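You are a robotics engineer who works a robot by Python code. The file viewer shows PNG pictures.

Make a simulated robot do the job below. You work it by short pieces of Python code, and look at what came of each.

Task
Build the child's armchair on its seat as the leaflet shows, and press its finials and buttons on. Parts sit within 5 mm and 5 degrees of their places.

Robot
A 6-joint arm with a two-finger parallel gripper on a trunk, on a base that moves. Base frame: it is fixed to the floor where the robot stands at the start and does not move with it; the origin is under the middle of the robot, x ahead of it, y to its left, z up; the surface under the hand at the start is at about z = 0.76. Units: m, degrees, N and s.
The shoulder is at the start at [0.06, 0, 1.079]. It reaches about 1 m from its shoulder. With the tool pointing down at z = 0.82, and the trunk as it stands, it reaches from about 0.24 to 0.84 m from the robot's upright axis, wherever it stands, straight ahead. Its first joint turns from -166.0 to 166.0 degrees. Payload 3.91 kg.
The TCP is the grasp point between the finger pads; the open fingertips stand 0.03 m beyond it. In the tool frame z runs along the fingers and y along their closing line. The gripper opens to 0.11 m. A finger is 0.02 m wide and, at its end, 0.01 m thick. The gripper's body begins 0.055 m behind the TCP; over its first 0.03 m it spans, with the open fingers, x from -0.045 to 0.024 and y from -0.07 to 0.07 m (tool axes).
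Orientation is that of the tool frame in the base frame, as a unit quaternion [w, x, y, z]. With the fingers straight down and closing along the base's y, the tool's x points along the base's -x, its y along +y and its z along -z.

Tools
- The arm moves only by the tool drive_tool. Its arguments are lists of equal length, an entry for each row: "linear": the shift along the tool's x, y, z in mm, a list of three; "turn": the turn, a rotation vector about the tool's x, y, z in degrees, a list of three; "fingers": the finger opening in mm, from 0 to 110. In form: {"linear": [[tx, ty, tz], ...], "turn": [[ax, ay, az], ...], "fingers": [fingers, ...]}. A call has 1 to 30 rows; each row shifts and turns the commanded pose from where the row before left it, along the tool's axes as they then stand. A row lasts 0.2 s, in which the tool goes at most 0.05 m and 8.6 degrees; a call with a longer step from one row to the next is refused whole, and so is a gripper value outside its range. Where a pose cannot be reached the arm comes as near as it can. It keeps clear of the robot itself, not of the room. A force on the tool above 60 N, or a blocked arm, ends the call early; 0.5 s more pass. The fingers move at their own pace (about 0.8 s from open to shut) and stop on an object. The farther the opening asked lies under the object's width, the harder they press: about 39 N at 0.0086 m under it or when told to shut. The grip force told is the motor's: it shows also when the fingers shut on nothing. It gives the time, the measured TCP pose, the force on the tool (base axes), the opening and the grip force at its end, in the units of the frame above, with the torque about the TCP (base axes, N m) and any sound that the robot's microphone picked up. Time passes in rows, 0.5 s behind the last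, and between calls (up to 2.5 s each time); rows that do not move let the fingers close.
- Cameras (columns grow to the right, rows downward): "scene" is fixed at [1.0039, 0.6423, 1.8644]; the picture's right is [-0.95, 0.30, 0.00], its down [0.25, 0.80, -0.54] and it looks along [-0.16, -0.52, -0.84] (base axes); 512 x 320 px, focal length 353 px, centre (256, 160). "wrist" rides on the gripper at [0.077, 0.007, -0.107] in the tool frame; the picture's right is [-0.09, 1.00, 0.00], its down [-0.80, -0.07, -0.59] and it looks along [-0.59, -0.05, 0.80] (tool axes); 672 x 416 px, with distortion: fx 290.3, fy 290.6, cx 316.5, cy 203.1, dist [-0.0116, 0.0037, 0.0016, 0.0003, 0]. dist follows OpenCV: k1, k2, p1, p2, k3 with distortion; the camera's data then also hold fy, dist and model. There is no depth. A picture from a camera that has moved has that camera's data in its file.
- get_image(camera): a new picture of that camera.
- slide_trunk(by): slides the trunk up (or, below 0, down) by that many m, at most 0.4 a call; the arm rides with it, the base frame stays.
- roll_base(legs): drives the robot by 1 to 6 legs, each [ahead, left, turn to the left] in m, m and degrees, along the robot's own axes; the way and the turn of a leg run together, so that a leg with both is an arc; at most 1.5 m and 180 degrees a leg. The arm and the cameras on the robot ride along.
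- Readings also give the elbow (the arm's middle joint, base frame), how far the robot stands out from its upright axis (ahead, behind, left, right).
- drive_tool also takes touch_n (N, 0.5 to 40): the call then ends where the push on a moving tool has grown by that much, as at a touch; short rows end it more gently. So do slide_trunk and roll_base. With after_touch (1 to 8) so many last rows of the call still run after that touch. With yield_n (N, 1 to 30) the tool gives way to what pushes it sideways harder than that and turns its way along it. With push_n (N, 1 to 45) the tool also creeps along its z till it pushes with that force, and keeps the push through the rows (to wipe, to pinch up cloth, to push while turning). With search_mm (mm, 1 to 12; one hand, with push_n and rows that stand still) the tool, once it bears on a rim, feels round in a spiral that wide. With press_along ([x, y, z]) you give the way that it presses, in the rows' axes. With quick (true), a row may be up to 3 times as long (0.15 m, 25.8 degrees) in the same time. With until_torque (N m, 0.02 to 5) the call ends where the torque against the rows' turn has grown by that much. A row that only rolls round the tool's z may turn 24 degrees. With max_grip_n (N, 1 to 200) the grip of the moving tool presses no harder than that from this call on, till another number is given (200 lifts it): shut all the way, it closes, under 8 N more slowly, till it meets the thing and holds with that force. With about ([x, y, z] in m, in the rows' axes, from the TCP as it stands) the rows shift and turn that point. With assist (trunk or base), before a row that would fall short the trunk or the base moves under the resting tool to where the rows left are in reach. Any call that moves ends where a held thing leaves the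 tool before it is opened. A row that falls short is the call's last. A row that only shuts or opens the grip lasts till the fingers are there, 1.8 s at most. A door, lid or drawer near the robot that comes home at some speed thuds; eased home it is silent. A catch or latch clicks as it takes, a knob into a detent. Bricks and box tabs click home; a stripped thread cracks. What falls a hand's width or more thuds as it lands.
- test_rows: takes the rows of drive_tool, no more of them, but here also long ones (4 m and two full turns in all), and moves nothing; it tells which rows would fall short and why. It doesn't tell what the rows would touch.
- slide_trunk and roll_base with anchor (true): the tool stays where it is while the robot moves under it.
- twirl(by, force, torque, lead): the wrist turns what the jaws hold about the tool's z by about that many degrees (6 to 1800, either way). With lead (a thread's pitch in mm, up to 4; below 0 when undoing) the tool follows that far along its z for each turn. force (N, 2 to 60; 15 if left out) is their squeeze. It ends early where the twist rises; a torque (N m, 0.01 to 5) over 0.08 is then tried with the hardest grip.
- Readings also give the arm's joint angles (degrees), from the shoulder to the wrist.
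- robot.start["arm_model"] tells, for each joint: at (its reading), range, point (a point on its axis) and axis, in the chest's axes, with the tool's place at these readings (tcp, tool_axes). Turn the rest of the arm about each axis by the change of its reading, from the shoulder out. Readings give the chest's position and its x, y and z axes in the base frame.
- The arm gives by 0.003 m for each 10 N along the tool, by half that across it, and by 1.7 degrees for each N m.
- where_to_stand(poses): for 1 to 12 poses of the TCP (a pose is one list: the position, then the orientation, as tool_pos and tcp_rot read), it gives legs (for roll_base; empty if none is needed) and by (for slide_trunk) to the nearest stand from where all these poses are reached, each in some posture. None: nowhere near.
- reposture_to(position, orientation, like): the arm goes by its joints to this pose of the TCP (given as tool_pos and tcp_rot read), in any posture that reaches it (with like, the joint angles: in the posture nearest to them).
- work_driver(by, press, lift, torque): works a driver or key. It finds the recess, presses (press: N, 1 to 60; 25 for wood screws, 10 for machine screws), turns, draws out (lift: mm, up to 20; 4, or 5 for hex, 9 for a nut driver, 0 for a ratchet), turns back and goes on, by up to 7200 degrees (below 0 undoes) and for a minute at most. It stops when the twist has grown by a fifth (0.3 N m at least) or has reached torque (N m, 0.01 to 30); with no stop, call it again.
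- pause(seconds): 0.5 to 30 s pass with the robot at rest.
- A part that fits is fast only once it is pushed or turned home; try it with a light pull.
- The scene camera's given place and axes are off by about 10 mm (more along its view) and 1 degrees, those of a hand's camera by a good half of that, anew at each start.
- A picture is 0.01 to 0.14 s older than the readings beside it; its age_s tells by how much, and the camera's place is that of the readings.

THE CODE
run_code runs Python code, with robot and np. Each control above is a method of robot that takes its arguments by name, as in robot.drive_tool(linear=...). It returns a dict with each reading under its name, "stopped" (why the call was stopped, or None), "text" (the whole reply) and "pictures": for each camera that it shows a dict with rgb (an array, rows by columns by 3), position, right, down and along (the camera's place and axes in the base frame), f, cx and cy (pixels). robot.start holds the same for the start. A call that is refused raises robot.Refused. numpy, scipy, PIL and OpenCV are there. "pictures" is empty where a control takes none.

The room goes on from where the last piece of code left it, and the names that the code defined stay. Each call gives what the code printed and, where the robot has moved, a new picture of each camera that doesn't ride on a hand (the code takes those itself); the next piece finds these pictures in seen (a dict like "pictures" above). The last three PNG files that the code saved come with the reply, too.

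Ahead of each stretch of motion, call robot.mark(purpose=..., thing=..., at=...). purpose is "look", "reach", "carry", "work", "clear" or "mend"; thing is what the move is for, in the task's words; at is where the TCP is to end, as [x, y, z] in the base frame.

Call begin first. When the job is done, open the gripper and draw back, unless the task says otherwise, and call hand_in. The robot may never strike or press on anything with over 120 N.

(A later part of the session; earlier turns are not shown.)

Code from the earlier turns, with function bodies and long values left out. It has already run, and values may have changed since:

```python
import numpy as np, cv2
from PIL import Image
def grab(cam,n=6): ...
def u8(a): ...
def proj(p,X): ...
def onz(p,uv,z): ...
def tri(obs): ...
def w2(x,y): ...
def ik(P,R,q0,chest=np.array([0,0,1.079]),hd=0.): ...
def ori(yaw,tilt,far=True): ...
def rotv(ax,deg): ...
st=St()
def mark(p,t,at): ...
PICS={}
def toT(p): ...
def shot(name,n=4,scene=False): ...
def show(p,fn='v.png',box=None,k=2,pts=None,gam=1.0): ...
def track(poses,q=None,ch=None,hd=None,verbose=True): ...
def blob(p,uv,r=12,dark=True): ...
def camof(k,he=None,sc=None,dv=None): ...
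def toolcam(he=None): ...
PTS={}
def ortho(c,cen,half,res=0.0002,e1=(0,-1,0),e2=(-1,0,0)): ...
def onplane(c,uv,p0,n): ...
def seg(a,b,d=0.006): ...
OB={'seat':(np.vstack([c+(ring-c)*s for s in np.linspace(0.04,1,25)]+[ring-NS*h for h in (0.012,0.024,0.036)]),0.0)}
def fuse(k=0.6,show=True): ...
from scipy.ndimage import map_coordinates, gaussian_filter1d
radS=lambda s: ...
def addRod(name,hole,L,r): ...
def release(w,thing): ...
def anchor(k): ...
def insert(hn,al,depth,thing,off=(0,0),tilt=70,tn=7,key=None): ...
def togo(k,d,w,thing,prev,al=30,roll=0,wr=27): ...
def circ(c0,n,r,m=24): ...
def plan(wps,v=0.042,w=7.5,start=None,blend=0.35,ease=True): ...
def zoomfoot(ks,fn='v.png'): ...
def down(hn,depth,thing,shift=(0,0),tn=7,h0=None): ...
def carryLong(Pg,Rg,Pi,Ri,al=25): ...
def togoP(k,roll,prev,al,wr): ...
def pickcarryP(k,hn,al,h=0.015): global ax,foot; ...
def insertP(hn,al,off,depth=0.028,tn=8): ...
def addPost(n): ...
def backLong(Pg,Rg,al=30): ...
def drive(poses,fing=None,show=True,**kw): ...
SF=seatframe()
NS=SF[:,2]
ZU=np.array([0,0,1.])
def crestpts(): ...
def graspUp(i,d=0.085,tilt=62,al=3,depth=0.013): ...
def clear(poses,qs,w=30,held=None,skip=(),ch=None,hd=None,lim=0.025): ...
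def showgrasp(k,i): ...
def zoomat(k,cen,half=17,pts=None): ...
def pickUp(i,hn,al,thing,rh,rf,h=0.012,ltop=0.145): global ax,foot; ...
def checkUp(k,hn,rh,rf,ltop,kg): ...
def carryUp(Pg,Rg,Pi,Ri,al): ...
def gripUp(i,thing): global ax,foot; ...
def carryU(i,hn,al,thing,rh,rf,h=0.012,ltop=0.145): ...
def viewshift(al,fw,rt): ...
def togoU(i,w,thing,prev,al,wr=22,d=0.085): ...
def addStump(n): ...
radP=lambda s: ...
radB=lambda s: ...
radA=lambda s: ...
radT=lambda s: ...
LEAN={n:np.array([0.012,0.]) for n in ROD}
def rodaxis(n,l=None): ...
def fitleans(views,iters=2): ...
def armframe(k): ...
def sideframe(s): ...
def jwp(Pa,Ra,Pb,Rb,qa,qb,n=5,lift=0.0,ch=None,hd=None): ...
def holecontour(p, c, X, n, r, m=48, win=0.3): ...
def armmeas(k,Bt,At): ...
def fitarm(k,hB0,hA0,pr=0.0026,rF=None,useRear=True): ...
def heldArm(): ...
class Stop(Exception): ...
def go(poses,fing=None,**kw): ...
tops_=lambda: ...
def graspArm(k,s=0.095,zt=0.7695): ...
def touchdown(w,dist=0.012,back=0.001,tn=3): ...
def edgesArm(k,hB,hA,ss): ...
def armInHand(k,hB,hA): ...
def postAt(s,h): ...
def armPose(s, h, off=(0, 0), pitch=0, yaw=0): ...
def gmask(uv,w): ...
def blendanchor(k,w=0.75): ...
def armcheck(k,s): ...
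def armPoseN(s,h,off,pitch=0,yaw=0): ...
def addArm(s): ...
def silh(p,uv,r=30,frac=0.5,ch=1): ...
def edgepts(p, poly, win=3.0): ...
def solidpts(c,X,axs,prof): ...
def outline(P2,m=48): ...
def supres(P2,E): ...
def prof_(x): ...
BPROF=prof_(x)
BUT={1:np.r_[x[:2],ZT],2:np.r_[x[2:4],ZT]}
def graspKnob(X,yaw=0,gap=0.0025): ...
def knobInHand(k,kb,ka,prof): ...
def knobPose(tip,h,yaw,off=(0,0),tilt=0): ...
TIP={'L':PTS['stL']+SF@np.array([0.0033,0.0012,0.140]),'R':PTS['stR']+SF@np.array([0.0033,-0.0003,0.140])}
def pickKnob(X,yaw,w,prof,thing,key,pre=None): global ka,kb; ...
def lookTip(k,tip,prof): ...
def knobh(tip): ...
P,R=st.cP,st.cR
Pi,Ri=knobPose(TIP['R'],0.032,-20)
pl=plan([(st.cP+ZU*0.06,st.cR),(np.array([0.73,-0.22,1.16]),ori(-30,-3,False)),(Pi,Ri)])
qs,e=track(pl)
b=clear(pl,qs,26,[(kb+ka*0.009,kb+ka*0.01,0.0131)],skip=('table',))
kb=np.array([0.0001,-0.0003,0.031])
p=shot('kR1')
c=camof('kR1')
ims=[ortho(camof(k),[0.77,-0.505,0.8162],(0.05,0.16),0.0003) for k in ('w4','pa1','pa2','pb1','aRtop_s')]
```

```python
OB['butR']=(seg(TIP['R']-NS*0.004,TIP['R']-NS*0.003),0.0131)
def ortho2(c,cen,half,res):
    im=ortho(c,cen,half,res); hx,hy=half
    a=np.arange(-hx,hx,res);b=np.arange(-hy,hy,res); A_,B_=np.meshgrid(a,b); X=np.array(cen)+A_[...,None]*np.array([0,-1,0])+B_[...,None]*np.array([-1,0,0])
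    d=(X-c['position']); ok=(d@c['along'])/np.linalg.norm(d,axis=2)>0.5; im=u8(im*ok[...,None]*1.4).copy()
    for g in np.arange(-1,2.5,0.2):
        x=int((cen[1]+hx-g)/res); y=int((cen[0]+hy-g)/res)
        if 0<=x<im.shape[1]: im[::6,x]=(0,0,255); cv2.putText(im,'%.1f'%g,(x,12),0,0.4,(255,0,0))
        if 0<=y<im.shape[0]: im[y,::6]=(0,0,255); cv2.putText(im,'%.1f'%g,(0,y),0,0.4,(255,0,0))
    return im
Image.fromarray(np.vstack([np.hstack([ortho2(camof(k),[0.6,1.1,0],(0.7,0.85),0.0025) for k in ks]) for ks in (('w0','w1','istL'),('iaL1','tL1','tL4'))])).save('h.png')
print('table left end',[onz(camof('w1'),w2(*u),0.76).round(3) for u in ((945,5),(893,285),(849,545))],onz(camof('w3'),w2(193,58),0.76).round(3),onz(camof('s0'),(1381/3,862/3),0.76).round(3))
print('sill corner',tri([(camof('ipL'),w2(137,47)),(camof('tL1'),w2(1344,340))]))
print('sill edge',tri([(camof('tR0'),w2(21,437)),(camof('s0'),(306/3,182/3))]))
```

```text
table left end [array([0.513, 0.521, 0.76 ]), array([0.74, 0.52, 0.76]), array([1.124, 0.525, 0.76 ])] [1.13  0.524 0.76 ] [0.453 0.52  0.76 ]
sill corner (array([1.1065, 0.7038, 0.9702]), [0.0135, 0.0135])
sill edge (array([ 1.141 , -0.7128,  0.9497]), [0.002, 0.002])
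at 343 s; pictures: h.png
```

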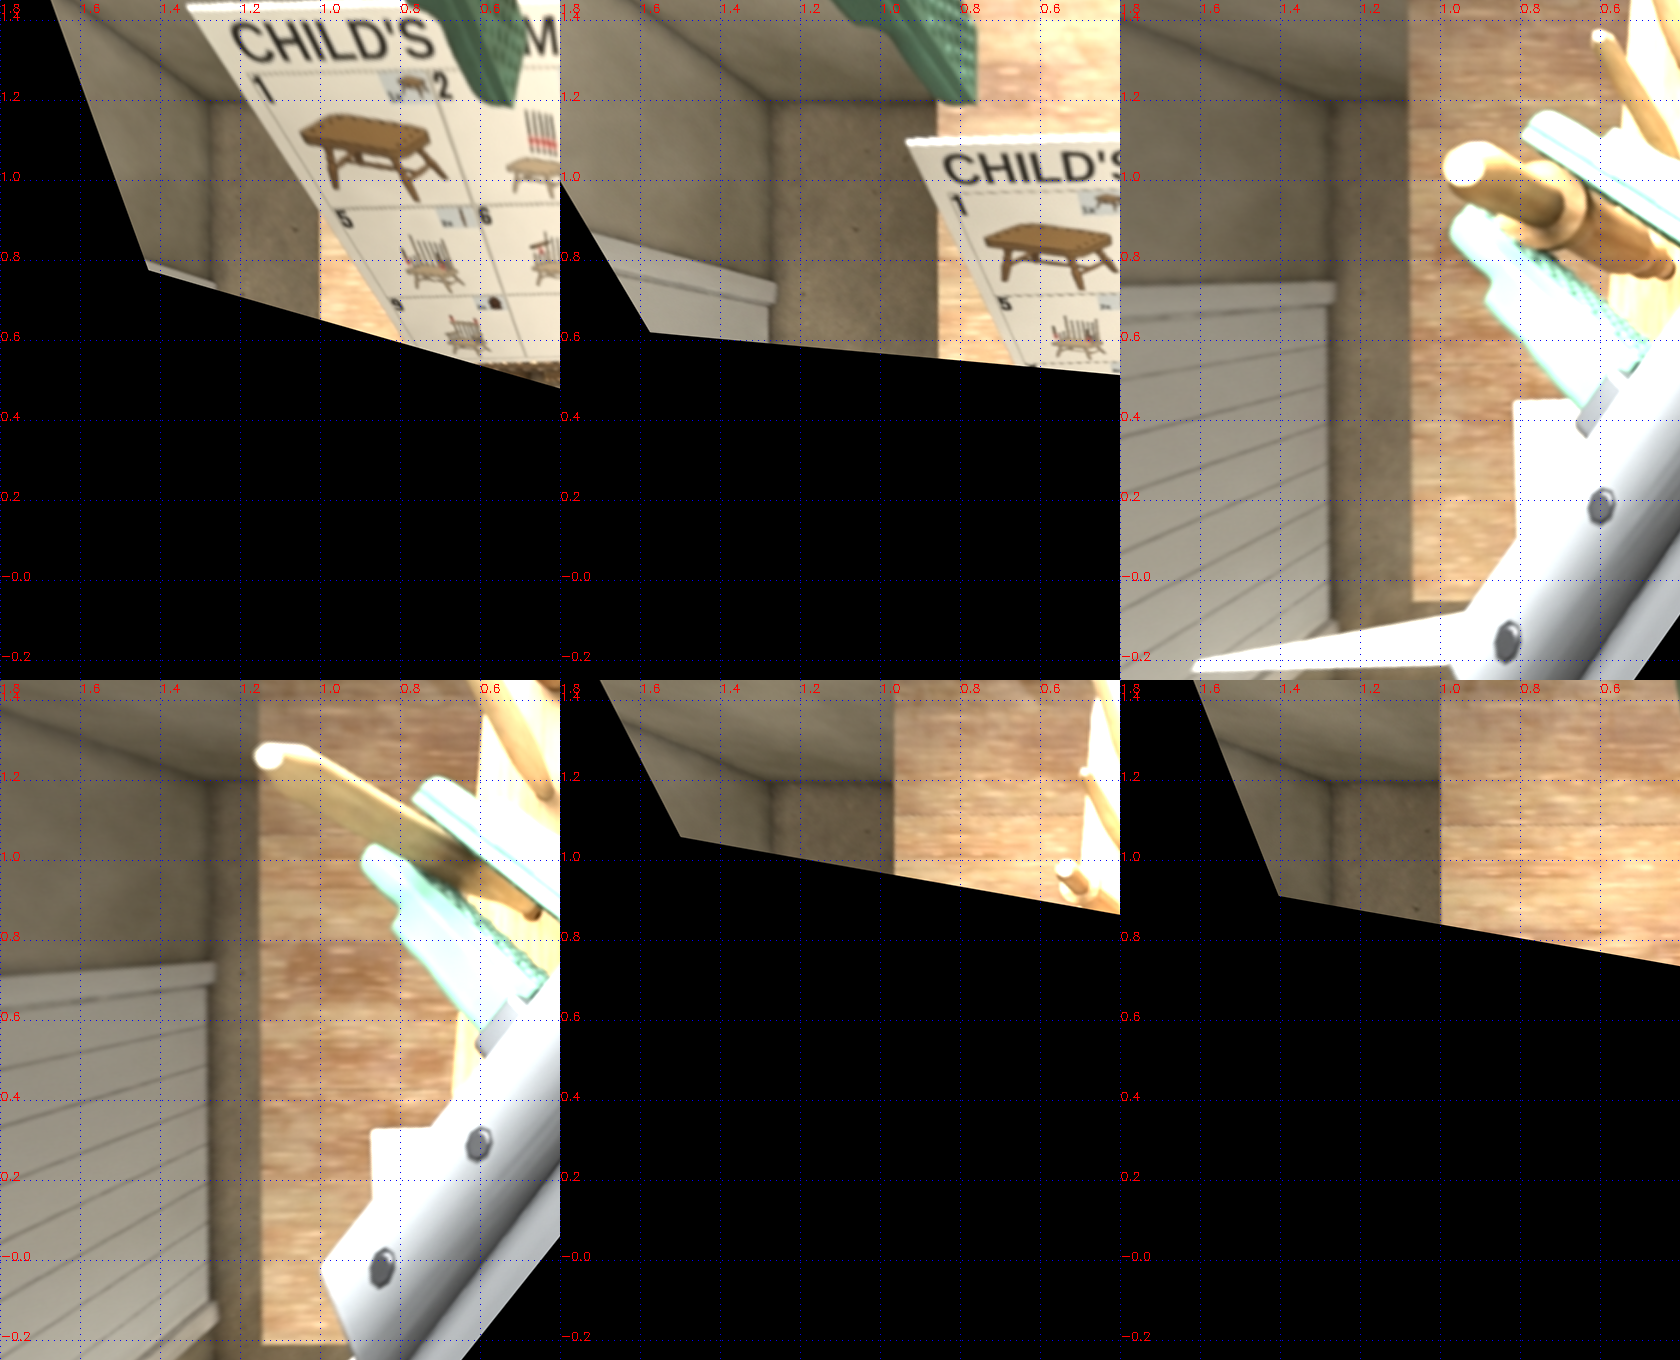

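```python
Image.fromarray(ortho2(camof('s0'),[0.2,0.3,0],(0.8,0.8),0.002)).save('h.png')
for k,n in (('pb1','crF'),('pa1','crB')):
    c=camof(k); cc_,_=blob(PICS[k],proj(c,PTS[n])[0],18); print(n,onz(c,cc_,0.8162),PTS[n])
CF=np.array([0.6456,-0.4987,0.8162]); CB=np.array([0.8947,-0.4902,0.8162])
e=(CB-CF)/np.linalg.norm(CB-CF); cA=np.c_[np.cross(e,ZU),e,ZU]      # crest frame: x to the convex side, y along, z up
cO=(CF+CB)/2
Rg=ori(np.degrees(np.arctan2(e[1],e[0])),0,False); Pg=cO+cA[:,0]*0.0224; Pg[2]=0.7663+0.005+0.0285
hO=Rg.T@(cO-Pg); hC=Rg.T@cA
def crestPose(h,off,yaw=0):
    mid=(PTS['pL']+PTS['pR'])/2; A=SF@rotv([0,0,1],yaw); R=A@hC.T
    return mid+NS*(h+0.05)+SF@np.array([off[0],off[1],0])/1000-R@hO,R
for ch in ([0.86,0.83,1.124],[0.84,0.835,1.124]):
  for h in (0.31,0.233):
    P_,R_=crestPose(h,(6,0)); q,e_=ik(P_,R_,np.array([-20,55,25,0,100,-150]),np.array(ch),-90); print(ch,h,P_,q.round(0),round(e_,1))
P,R=st.cP,st.cR
pl=plan([(P-R[:,2]*0.045,R),(np.array([0.77,-0.25,1.12]),Rg),(Pg+ZU*0.10,Rg),(Pg,Rg)]); qs,e_=track(pl); b=clear(pl,qs,40); assert e_<1 and min([x for x,_ in b.values()]+[1])>0.002
release(38,'button'); mark('reach','crest rail',Pg); go(pl,42); fuse(); p=shot('gc',4); PICS['gc_s']=toT(grab('scene',16))
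c=camof('gc'); sC=np.linspace(-0.07,0.02,10)
def crestEdge(O,A,s,side): return O+s[:,None]*A[:,1]+(0.0229*(1-(s/0.1245)**2)+side*0.0116)[:,None]*A[:,0]
show(p,k=1.6,pts=proj(c,np.vstack([crestEdge(cO,cA,sC,sg) for sg in (-1,1)])))
```

```text
crF [ 0.6453 -0.4991  0.8162] [ 0.6458 -0.498   0.8163]
crB [ 0.8948 -0.4903  0.8162] [ 0.8949 -0.4897  0.8161]
[0.86, 0.83, 1.124] 0.31 [1.0123 0.1001 1.2789] [ -20.   58.   11.   -6.  113. -163.] 0.0
[0.86, 0.83, 1.124] 0.233 [1.0045 0.1    1.2023] [ -19.   55.   28.   -6.   98. -162.] 0.0
[0.84, 0.835, 1.124] 0.31 [1.0123 0.1001 1.2789] [ -21.   61.    6.   -6.  115. -161.] 2.1
[0.84, 0.835, 1.124] 0.233 [1.0045 0.1    1.2023] [ -21.   57.   24.   -6.  100. -160.] 0.0
rows 20 ikerr 0.0 maxstep [4. 4. 4. 1. 3. 8.] min [-15.  40.  47.  -0.  55. -31.] max [29. 78. 67.  2. 87. 34.] end [ 29.  78.  47.  -0.  55. -31.]
  near: {'fing-stR': (15, 0), 'fing-armR': (18, 0), 'fing-butR': (8, 0), 'fing-crest': (9, 16), 'fing-table': (5, 19)}
t 348.8 P [ 0.7728 -0.5166  0.7991] w 41.8 grip 0.0 F [-0.2  0.7 -0.5] T [ 0.01 -0.   -0.02] q [ 29.  78.  47.   0.  54. -31.] | None
    fused-cmd mm [ 1.   0.6 -0.3] deg [ 0.01 -0.17  0.04]
at 349 s; pictures: scene, h.png, v.png
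```

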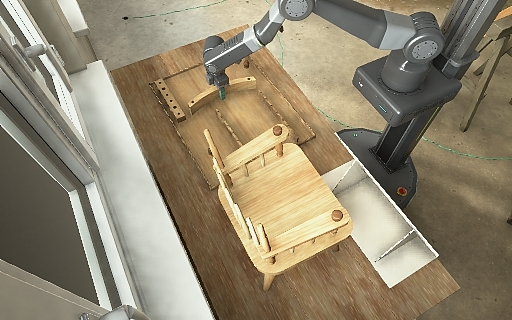

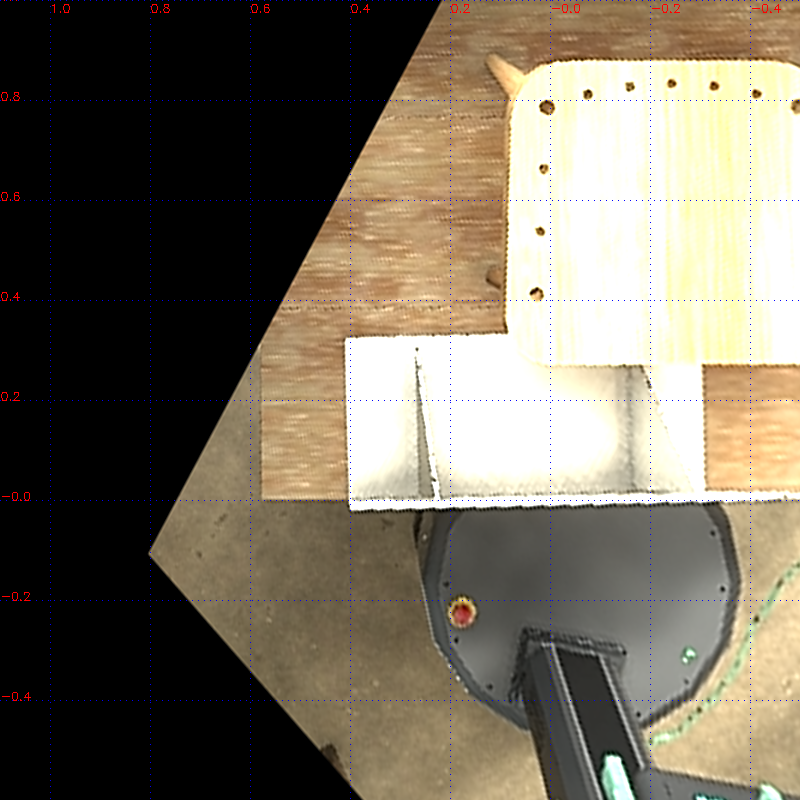

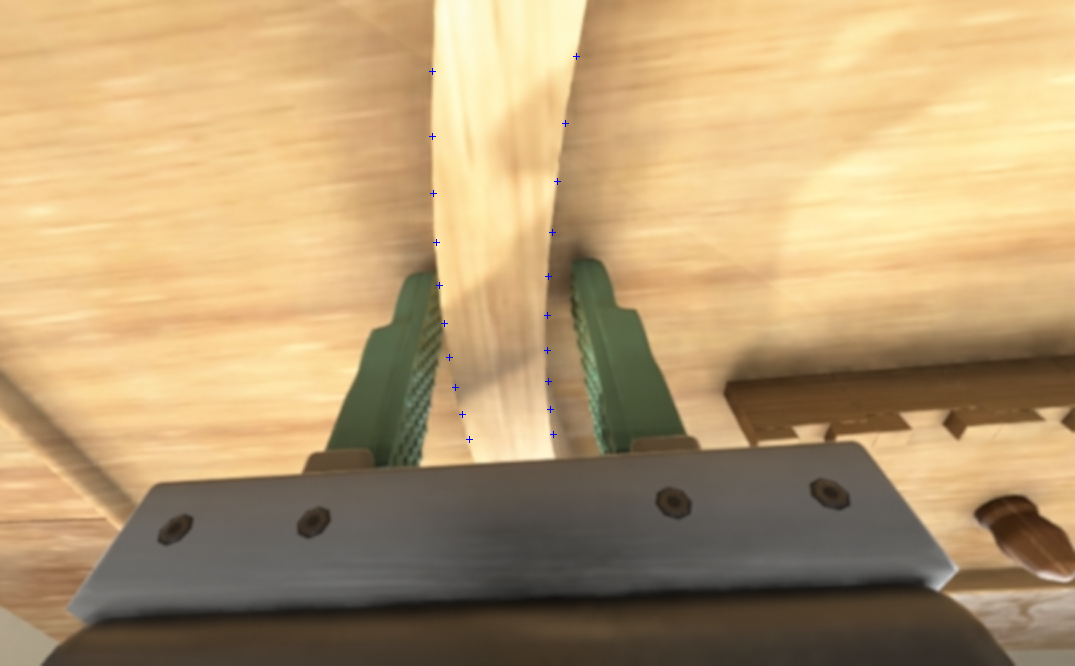

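```python
import inspect
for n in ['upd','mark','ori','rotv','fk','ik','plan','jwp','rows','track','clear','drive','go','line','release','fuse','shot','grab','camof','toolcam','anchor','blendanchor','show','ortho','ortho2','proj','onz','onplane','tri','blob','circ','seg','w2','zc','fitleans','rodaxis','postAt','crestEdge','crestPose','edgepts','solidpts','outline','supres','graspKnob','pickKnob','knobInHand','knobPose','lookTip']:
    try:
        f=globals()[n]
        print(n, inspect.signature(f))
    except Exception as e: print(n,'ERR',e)
print(st)
print(list(OB.keys()))
print(list(PICS.keys())[-30:])
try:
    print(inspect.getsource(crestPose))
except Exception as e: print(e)
```

```text
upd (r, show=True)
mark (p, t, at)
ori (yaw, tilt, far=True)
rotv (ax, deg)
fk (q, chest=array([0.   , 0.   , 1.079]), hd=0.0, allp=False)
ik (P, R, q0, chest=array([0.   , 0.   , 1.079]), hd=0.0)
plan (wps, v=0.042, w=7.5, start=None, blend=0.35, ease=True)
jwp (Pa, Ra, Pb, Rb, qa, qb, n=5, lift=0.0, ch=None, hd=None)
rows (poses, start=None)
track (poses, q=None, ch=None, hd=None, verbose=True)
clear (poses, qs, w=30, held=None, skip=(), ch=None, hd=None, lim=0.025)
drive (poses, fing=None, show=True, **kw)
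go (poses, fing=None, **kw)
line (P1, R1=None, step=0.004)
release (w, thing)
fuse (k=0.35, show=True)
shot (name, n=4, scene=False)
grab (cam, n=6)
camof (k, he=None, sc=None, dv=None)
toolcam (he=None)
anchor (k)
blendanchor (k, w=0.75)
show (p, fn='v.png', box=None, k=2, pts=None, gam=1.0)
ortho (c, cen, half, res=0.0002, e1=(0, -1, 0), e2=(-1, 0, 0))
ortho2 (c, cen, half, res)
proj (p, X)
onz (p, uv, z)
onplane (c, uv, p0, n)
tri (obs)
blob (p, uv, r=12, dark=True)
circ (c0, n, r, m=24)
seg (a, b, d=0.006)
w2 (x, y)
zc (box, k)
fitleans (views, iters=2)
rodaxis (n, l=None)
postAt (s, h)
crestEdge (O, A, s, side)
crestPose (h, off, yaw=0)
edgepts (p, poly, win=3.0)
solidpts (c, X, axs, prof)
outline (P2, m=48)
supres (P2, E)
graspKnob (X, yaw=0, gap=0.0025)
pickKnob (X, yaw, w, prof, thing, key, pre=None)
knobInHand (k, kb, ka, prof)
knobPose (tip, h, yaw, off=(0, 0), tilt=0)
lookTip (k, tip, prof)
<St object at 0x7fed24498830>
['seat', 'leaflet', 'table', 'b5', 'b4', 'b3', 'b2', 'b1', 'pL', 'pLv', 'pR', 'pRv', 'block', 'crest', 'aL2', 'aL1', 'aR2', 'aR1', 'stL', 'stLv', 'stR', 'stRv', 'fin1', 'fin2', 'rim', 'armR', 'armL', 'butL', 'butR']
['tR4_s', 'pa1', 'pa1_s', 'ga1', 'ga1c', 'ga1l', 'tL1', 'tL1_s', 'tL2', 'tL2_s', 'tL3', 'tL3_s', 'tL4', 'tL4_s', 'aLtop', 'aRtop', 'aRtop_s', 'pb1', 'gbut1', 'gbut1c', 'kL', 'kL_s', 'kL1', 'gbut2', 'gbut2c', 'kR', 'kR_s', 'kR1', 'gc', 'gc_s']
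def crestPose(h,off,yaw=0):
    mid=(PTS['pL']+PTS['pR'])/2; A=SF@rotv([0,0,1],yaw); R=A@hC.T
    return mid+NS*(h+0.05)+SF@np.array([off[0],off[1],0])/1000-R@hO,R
at 349 s; pictures: none, as the robot has not moved
```

```python
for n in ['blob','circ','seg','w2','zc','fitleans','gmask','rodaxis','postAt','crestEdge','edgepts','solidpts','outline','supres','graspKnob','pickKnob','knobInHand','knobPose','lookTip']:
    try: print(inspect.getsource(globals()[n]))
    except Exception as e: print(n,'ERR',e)
np.set_printoptions(precision=4,suppress=True)
print(vars(st))
print(CF,CB,cO,cA,hO,hC)
print(LEAN)
for k,v in OB.items(): print(k,type(v),np.shape(v))
print(SF,NS)
```

```text
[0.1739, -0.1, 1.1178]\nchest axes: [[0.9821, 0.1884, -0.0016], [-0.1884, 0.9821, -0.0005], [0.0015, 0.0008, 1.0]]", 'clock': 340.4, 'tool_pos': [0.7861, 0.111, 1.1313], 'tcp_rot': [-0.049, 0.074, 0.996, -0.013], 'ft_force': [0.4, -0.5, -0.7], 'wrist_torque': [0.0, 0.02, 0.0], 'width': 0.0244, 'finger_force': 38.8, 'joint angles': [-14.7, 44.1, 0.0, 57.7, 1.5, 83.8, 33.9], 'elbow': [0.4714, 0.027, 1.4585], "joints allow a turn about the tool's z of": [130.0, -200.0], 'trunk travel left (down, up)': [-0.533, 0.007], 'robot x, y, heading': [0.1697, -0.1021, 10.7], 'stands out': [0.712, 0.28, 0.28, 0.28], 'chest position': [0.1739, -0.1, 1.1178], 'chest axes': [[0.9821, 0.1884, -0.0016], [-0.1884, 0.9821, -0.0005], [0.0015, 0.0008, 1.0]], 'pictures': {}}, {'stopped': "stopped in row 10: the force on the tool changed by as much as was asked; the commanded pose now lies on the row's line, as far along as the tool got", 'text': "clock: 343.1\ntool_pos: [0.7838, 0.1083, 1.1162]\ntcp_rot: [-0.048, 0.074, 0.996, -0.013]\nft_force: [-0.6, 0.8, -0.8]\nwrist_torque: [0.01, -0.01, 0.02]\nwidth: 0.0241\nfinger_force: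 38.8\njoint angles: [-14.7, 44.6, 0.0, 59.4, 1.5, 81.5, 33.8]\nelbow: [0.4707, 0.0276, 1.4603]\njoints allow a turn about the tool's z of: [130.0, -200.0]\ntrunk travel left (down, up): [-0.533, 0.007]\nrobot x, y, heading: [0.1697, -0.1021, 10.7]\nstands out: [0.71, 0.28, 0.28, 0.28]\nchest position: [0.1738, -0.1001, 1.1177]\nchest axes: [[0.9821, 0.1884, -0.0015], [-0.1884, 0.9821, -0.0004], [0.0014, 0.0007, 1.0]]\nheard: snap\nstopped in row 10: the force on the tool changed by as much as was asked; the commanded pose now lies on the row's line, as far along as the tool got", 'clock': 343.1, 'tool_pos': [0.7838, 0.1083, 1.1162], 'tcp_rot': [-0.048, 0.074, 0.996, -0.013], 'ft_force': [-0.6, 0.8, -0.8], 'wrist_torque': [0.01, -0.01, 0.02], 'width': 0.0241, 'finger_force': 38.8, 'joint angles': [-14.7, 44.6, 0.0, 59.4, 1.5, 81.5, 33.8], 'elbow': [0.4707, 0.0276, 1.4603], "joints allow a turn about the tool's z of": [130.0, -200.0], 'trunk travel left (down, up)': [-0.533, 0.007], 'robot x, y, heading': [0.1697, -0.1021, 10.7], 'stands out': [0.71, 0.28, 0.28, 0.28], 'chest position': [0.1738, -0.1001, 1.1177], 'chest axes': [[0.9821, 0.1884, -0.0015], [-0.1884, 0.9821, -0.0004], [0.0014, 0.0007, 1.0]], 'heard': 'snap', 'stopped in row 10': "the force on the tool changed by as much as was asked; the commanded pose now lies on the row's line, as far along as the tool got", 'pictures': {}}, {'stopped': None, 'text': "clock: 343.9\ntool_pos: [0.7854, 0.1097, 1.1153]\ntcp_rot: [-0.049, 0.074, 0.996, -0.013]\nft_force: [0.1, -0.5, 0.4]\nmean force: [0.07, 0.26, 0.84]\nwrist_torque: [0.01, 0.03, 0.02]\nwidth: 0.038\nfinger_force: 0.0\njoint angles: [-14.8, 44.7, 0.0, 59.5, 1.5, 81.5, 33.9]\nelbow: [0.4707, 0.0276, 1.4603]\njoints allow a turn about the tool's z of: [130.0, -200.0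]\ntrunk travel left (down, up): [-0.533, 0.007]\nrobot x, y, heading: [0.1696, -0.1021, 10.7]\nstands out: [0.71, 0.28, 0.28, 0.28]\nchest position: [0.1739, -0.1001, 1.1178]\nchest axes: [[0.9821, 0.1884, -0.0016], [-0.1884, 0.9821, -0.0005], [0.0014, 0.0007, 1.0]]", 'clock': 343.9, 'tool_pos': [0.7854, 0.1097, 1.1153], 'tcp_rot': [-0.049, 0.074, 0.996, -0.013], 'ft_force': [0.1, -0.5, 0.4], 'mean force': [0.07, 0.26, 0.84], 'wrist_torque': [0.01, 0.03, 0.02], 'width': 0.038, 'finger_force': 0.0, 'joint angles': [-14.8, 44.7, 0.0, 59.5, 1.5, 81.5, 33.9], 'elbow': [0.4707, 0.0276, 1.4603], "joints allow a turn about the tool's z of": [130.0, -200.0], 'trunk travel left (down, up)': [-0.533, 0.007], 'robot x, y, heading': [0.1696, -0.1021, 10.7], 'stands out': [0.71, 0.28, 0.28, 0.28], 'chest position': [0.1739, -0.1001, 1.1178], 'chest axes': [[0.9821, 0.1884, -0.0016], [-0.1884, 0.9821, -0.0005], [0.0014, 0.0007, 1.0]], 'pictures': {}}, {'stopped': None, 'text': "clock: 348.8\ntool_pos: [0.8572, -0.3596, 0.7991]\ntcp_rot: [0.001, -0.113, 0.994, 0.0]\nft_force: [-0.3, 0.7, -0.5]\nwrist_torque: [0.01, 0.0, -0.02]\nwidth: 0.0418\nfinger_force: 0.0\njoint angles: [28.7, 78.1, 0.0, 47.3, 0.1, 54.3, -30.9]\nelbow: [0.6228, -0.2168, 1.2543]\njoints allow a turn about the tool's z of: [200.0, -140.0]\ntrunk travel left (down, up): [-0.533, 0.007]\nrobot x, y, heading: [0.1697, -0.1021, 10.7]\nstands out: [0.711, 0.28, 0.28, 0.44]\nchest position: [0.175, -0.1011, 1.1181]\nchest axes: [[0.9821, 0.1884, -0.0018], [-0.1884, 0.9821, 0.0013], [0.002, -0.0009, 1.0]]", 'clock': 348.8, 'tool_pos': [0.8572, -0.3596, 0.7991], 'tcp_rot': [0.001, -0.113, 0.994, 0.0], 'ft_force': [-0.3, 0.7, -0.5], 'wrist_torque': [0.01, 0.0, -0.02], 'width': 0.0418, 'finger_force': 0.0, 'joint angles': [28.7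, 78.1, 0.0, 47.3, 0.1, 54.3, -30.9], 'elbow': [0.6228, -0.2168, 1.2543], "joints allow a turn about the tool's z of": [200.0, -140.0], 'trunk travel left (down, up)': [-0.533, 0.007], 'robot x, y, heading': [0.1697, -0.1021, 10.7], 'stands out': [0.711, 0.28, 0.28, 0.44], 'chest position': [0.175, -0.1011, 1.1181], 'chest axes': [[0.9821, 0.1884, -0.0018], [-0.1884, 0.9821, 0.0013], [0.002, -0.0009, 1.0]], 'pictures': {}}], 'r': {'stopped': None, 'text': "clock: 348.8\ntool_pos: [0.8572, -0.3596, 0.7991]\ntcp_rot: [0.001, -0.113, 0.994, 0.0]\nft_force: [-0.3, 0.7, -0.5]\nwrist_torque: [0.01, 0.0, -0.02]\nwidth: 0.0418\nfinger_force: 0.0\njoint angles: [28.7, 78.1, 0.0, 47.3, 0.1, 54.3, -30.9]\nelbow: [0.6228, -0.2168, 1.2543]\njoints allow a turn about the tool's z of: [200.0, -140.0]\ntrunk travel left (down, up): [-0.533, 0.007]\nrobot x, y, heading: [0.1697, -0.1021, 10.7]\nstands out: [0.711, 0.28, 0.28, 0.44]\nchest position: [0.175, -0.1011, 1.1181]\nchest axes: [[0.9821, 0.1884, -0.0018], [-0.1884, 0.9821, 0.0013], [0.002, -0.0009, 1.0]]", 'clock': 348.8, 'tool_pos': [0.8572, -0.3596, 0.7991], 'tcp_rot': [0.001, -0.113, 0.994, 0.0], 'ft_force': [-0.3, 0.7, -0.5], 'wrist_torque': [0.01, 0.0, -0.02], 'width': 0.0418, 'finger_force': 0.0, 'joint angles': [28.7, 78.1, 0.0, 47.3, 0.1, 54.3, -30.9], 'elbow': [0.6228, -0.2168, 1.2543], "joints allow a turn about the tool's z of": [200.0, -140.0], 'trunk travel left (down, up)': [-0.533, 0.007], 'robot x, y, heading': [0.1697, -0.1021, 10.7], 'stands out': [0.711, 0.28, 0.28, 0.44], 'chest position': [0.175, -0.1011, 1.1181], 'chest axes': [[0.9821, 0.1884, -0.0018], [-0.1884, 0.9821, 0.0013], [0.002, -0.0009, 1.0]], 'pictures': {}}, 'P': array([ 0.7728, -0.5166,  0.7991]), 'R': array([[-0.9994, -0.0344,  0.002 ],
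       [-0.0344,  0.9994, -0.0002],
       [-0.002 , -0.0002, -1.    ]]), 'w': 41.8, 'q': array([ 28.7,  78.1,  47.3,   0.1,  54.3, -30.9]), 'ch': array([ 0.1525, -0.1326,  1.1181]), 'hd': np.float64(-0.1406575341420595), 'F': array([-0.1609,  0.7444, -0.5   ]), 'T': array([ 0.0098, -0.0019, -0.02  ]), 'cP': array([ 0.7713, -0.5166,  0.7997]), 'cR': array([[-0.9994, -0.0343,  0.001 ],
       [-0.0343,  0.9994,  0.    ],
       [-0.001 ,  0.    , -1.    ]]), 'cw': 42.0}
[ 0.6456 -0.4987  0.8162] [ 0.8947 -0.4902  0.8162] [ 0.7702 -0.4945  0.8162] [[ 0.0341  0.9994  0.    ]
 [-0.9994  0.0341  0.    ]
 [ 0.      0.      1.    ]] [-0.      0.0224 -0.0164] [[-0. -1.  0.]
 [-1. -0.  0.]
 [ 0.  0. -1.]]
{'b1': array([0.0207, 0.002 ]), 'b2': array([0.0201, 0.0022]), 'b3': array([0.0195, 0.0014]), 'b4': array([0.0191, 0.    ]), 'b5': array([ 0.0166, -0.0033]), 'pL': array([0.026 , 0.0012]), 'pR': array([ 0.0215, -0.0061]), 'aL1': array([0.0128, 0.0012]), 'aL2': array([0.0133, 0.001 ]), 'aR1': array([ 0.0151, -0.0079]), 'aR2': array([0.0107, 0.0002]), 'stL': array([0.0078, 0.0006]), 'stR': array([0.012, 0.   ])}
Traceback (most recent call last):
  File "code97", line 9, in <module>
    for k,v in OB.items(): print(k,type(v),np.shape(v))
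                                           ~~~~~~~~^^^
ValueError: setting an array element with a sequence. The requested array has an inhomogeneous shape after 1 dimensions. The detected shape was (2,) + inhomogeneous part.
at 349 s; pictures: none, as the robot has not moved
```

```python
show(PICS['gc'],'a.png',k=2); show(PICS['gc_s'],'b.png',k=3)
print({k:(v[0].shape,v[1]) for k,v in OB.items()})
print([k for k in PICS.keys()])
```

```text
{'seat': ((6048, 3), 0.0), 'leaflet': ((860, 3), 0.002), 'table': ((9590, 3), 0), 'b5': ((43, 3), 0.0055), 'b4': ((43, 3), 0.0055), 'b3': ((43, 3), 0.0055), 'b2': ((43, 3), 0.0055), 'b1': ((43, 3), 0.0055), 'pL': ((51, 3), 0.0075), 'pLv': ((18, 3), 0.012), 'pR': ((51, 3), 0.0075), 'pRv': ((18, 3), 0.012), 'block': ((120, 3), 0), 'crest': ((150, 3), 0.011), 'aL2': ((22, 3), 0.0055), 'aL1': ((22, 3), 0.0055), 'aR2': ((22, 3), 0.0055), 'aR1': ((22, 3), 0.0055), 'stL': ((25, 3), 0.0055), 'stLv': ((18, 3), 0.0105), 'stR': ((25, 3), 0.0055), 'stRv': ((18, 3), 0.0105), 'fin1': ((4, 3), 0.0125), 'fin2': ((4, 3), 0.0125), 'rim': ((168, 3), 0.003), 'armR': ((111, 3), 0.0085), 'armL': ((111, 3), 0.0085), 'butL': ((2, 3), 0.0131), 'butR': ((2, 3), 0.0131)}
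['w0', 's0', 'w1', 'w2', 'w3', 'w4', 'g3', 'g3c', 'i1', 'i1_s', 'i1b', 'i1c', 'i1d', 'i1e', 'i1e_s', 'r1', 'g4', 'g4_s', 'g4c', 'ib4', 'ib4_s', 'ib4b', 'r5', 'g5', 'g5_s', 'g5c', 'ib3', 'ib3_s', 'ib3b', 'r7', 'g7', 'g7_s', 'g7c', 'ib2', 'ib2_s', 'g1', 'g1_s', 'g1c', 'ib1', 'ib1_s', 'rP1', 'gP1', 'gP1_s', 'gP1c', 'ipL', 'ipL_s', 'jpL', 'jpL_s', 'rP2', 'gP2', 'gP2_s', 'gP2c', 'ipR', 'ipR_s', 'jpR', 'jpR_s', 'rpR', 'u0', 'u0_s', 'u1', 'u1_s', 'gu2', 'gu2_s', 'gu2c', 'iaL2', 'iaL2_s', 'ru3', 'gu3', 'gu3_s', 'gu3c', 'iaL1', 'iaL1_s', 'ru0', 'gu0', 'gu0_s', 'gu0c', 'iaR2', 'iaR2_s', 'ru5', 'gu5', 'gu5_s', 'gu5c', 'iaR1', 'iaR1_s', 'ru1', 'gu1', 'gu1_s', 'gu1c', 'istL', 'istL_s', 'ru4', 'gu4', 'gu4_s', 'gu4c', 'istR', 'istR_s', 'jstR', 'jstR_s', 'rstR', 'ga2', 'ga2_s', 'ga2c', 'ca2', 'tL0', 'tL0_s', 'm_s', 'mb', 'pa2', 'ga2l', 'ga2l_s', 'ga2m', 'tR0', 'tR0_s', 'tR1', 'tR1_s', 'tR2', 'tR2_s', 'tR3', 'tR3_s', 'tR4', 'tR4_s', 'pa1', 'pa1_s', 'ga1', 'ga1c', 'ga1l', 'tL1', 'tL1_s', 'tL2', 'tL2_s', 'tL3', 'tL3_s', 'tL4', 'tL4_s', 'aLtop', 'aRtop', 'aRtop_s', 'pb1', 'gbut1', 'gbut1c', 'kL', 'kL_s', 'kL1', 'gbut2', 'gbut2c', 'kR', 'kR_s', 'kR1', 'gc', 'gc_s']
at 349 s; pictures: a.png, b.png
```

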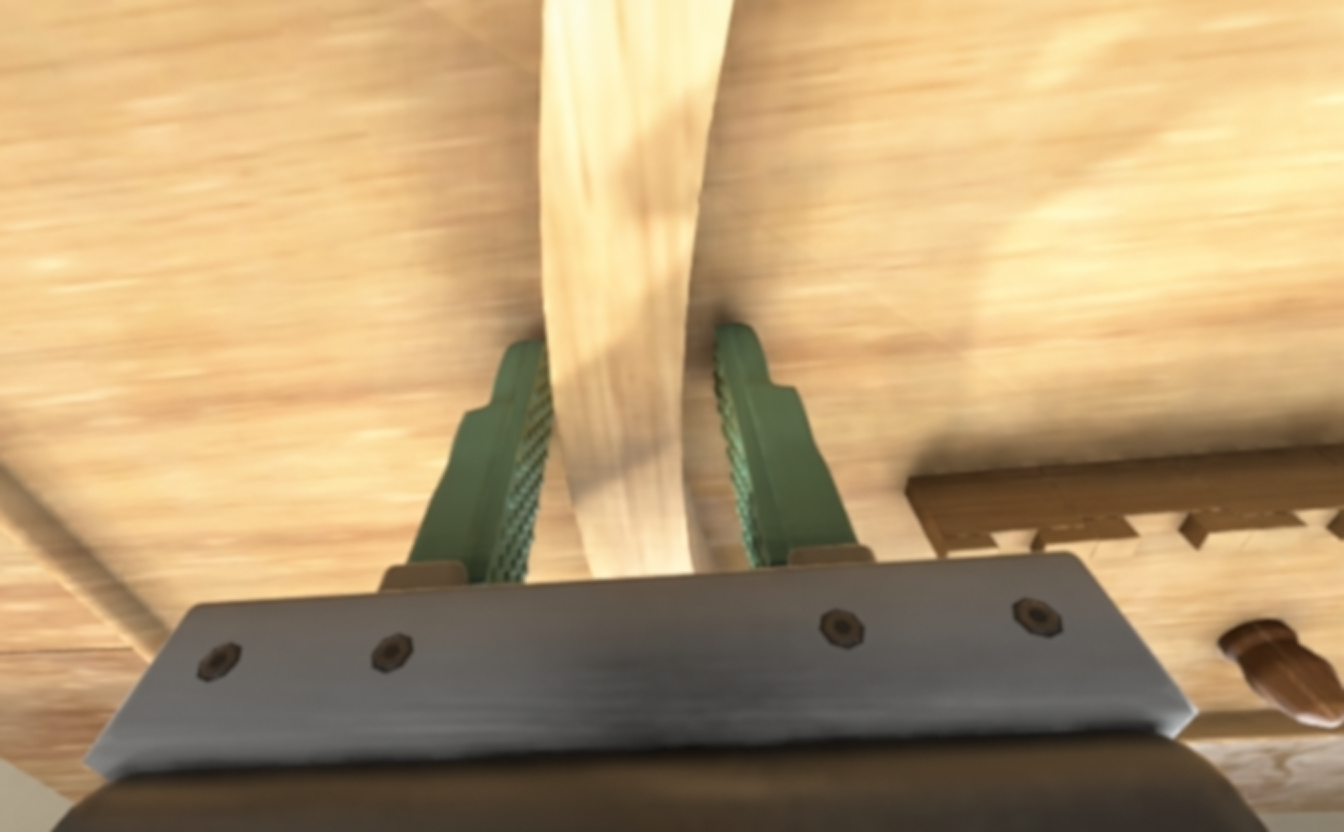

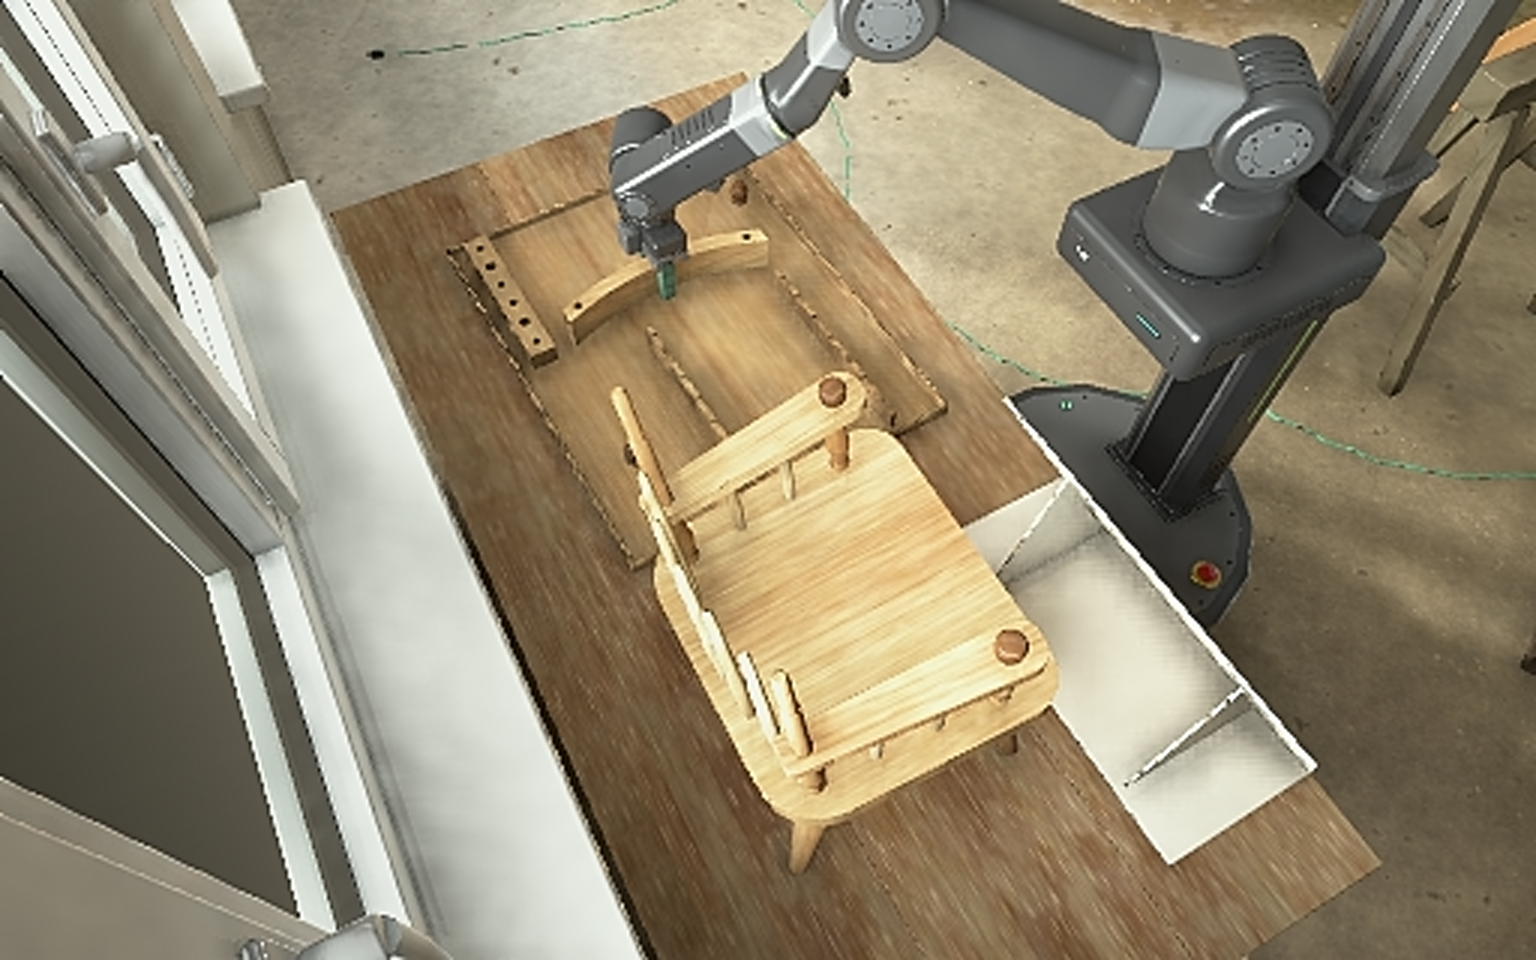

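```python
mark('reach','crest rail',st.cP)
go([(st.cP,st.cR)],0); shot('gcc',8)
c0=camof('gc'); c=camof('gcc'); print(c0['TP'],c['TP'],st.cP)
assert 19<st.w<26
mark('carry','crest rail',st.cP+ZU*0.012)
go([(st.cP+ZU*z,st.cR) for z in (0.003,0.008,0.012)],0); shot('gcl',8,True); OB.pop('crest')
a=show(PICS['gcc'],None,k=1); b=show(PICS['gcl'],None,k=1)
d=u8(128+2*(PICS['gcl']['rgb']-PICS['gcc']['rgb']))
Image.fromarray(np.vstack([np.hstack([a,b]),np.hstack([d,d*0])])).save('v.png')
```

```text
t 349.8 P [ 0.7731 -0.5168  0.7992] w 23.5 grip 39.4 F [-1.3  0.1  1.4] T [-0.02 -0.34  0.03] q [ 29.  78.  47.   0.  55. -31.] | None
[ 0.7719 -0.5163  0.7995] [ 0.7723 -0.5163  0.7994] [ 0.7713 -0.5166  0.7997]
t 350.8 P [ 0.7731 -0.5165  0.8108] w 23.5 grip 39.7 F [-0.6  0.1 -1.5] T [-0.04 -0.01 -0.01] q [ 29.  77.  48.   0.  55. -31.] | None
at 351 s; pictures: scene, v.png
```

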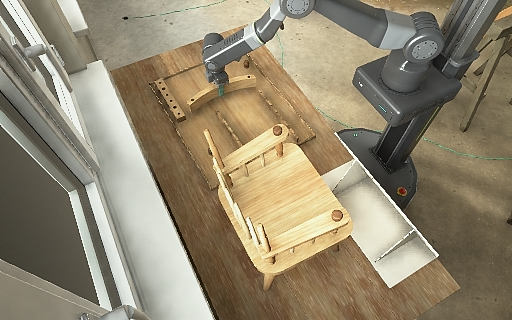

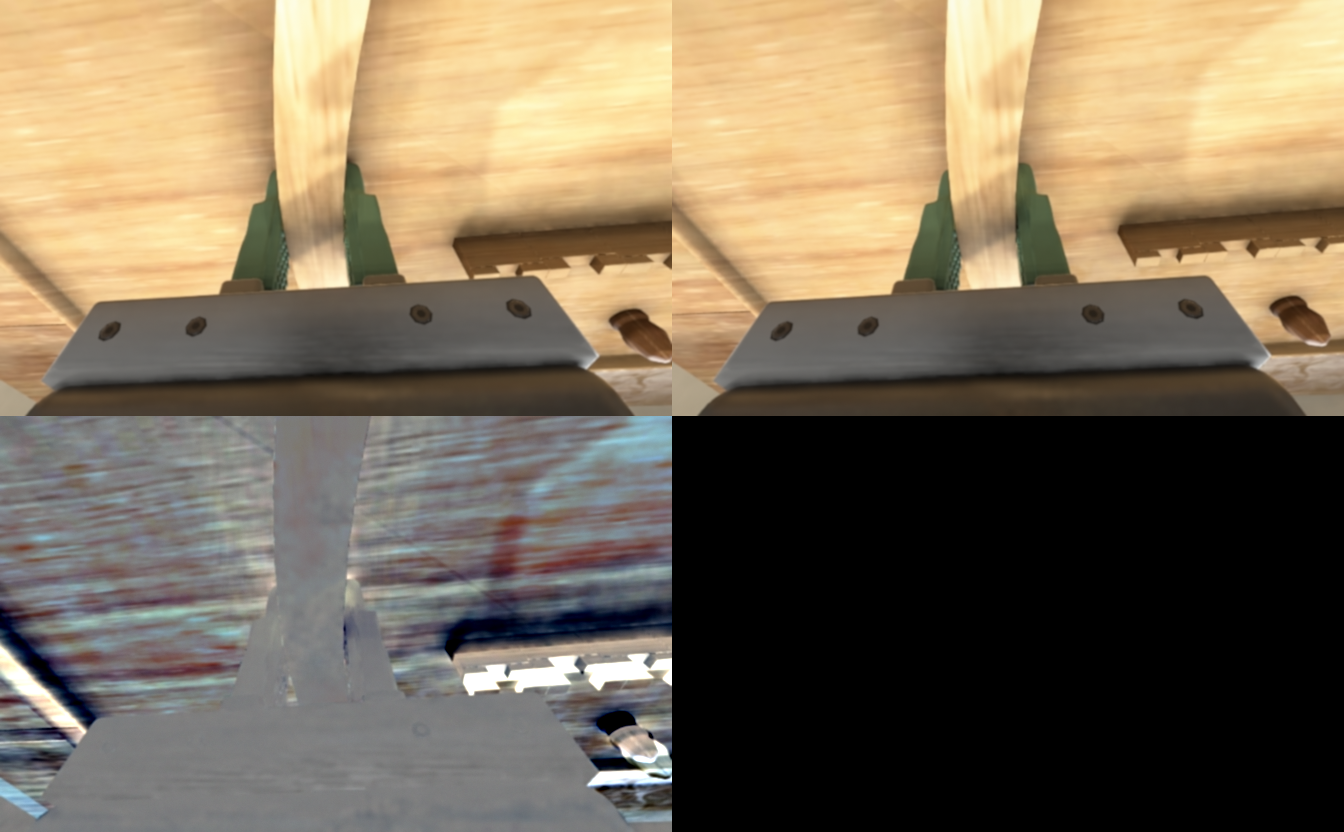

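```python
tc=toolcam()
def crestEdges(p,cam,O,A,win=4,smin=-0.03,smax=0.08):
    out={}
    for side in (-1,1):
        s=np.arange(-0.146,0.146,0.002); X=crestEdge(O,A,s,side); uv=proj(cam,X); o=[]
        for i in range(1,len(s)-1):
            if not(4<uv[i,1]<275 and 0<uv[i,0]<672) or (X[i]-cam['position'])@cam['along']<0.02: continue
            t=uv[i+1]-uv[i-1]; n=np.array([t[1],-t[0]]); n/=np.linalg.norm(n)
            ss=np.arange(-win,win,0.1); q=uv[i]+ss[:,None]*n
            pr=np.array([map_coordinates(p['rgb'][...,j],[q[:,1],q[:,0]],order=1,mode='nearest') for j in range(3)])
            g=np.linalg.norm(gaussian_filter1d(pr,5,axis=1,order=1),axis=0)*10; j=np.argmax(g)
            if g[j]>5 and 2<j<len(ss)-3: o.append(np.r_[s[i],q[j]])
        out[side]=np.array(o)
    return out
c0=camof('gc'); O0=c0['TR'].T@(cO-c0['TP']); A0=c0['TR'].T@cA
print(O0,A0)
for k in ('gc','gcc','gcl'):
    E=crestEdges(PICS[k],tc,O0,A0,5)
    print(k)
    res={}
    for side,e in E.items():
        X=np.array([onplane(tc,uv,O0,A0[:,2]) for uv in e[:,1:]]); L=(X-O0)@A0
        d=L[:,0]-(0.0229*(1-(L[:,1]/0.1245)**2)+side*0.0116); res[side]=(L[:,1],d)
        print(side,[(int(round(a*1000)),round(b*1000,2)) for a,b in zip(L[::4,1],d[::4])])
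```

```text
[ 0.001   0.0219 -0.0167] [[ 0.0006 -1.     -0.0029]
 [-1.     -0.0006  0.    ]
 [-0.      0.0029 -1.    ]]
gc
-1 [(-76, np.float64(-0.0)), (-68, np.float64(0.08)), (-60, np.float64(0.2)), (-52, np.float64(0.09)), (-44, np.float64(0.19)), (-36, np.float64(0.29)), (-28, np.float64(0.2)), (-20, np.float64(0.46)), (-12, np.float64(0.52)), (-4, np.float64(0.54)), (4, np.float64(0.61)), (12, np.float64(0.51)), (20, np.float64(0.7))]
1 [(-78, np.float64(-0.0)), (-70, np.float64(-0.08)), (-62, np.float64(0.08)), (-54, np.float64(0.06)), (-46, np.float64(0.12)), (-38, np.float64(0.26)), (-30, np.float64(0.17)), (-22, np.float64(0.36)), (-14, np.float64(1.44)), (-6, np.float64(0.71)), (2, np.float64(0.5)), (10, np.float64(0.35)), (18, np.float64(0.36))]
gcc
-1 [(-76, np.float64(-0.9)), (-68, np.float64(-0.82)), (-60, np.float64(-0.79)), (-52, np.float64(-0.77)), (-44, np.float64(-0.59)), (-36, np.float64(-0.72)), (-28, np.float64(-0.72)), (-20, np.float64(-0.46)), (-12, np.float64(-0.19)), (-4, np.float64(-0.31)), (4, np.float64(-0.81)), (12, np.float64(-0.84)), (20, np.float64(-0.7))]
1 [(-78, np.float64(-0.99)), (-70, np.float64(-0.97)), (-62, np.float64(-0.89)), (-54, np.float64(-1.0)), (-46, np.float64(-0.87)), (-38, np.float64(-0.75)), (-30, np.float64(-0.72)), (-22, np.float64(-0.58)), (-14, np.float64(-0.75)), (-6, np.float64(-0.63)), (2, np.float64(-0.66)), (10, np.float64(0.35)), (19, np.float64(1.91))]
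gcl
-1 [(-76, np.float64(-0.85)), (-68, np.float64(-0.82)), (-60, np.float64(-0.79)), (-52, np.float64(-0.77)), (-44, np.float64(-0.56)), (-36, np.float64(-0.65)), (-28, np.float64(-0.72)), (-20, np.float64(-0.46)), (-12, np.float64(-0.52)), (-4, np.float64(-0.35)), (4, np.float64(-0.93)), (12, np.float64(-0.97)), (20, np.float64(-0.66))]
1 [(-78, np.float64(-0.99)), (-70, np.float64(-0.97)), (-62, np.float64(-0.89)), (-54, np.float64(-1.0)), (-46, np.float64(-0.87)), (-38, np.float64(-0.75)), (-30, np.float64(-0.72)), (-22, np.float64(-0.58)), (-14, np.float64(-0.75)), (-6, np.float64(-0.63)), (2, np.float64(-0.66)), (10, np.float64(0.35)), (19, np.float64(1.91))]
at 351 s; pictures: none, as the robot has not moved
```

```python
hC=A0.copy(); hO=O0+A0[:,0]*(-0.0007)
cs=camof('gcl_s'); print(cs['position'])
tips={n:(rodaxis(n)[0]+rodaxis(n)[1]*(0.301 if n[0]=='p' else 0.252)) for n in ['pL','pR','b1','b2','b3','b4','b5']}
for n,t in tips.items(): print(n,t,proj(cs,t).round(1), (SF.T@(t-PTS[n])*1000).round(1))
box=(190,115,290,270)
ims=[show(PICS[k],None,box=box,k=5,pts=[proj(cs,t)[0] for t in tips.values()] if k=='gc_s' else None) for k in ('ga2_s','gcl_s','gc_s')]
Image.fromarray(np.hstack(ims)).save('v.png')
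```

```text
[1.1084 0.438  1.8636]
pL [0.9873 0.2247 1.2385] [[259.1 224.8]] [  8.1   0.4 300.9]
pR [ 0.9869 -0.0263  1.2387] [[205.4 129.4]] [  6.7  -1.9 300.9]
b1 [0.9927 0.0168 1.1888] [[213.3 157.2]] [  5.5   0.5 251.9]
b2 [1.0004 0.0587 1.188 ] [[218.1 172.9]] [  5.3   0.6 251.9]
b3 [1.0026 0.1002 1.1878] [[225.2 188.3]] [  5.1   0.4 252. ]
b4 [0.9997 0.1417 1.1881] [[234.9 203.2]] [  5.   0. 252.]
b5 [0.9912 0.1825 1.1889] [[247.4 217.4]] [  4.4  -0.9 252. ]
at 351 s; pictures: v.png
```

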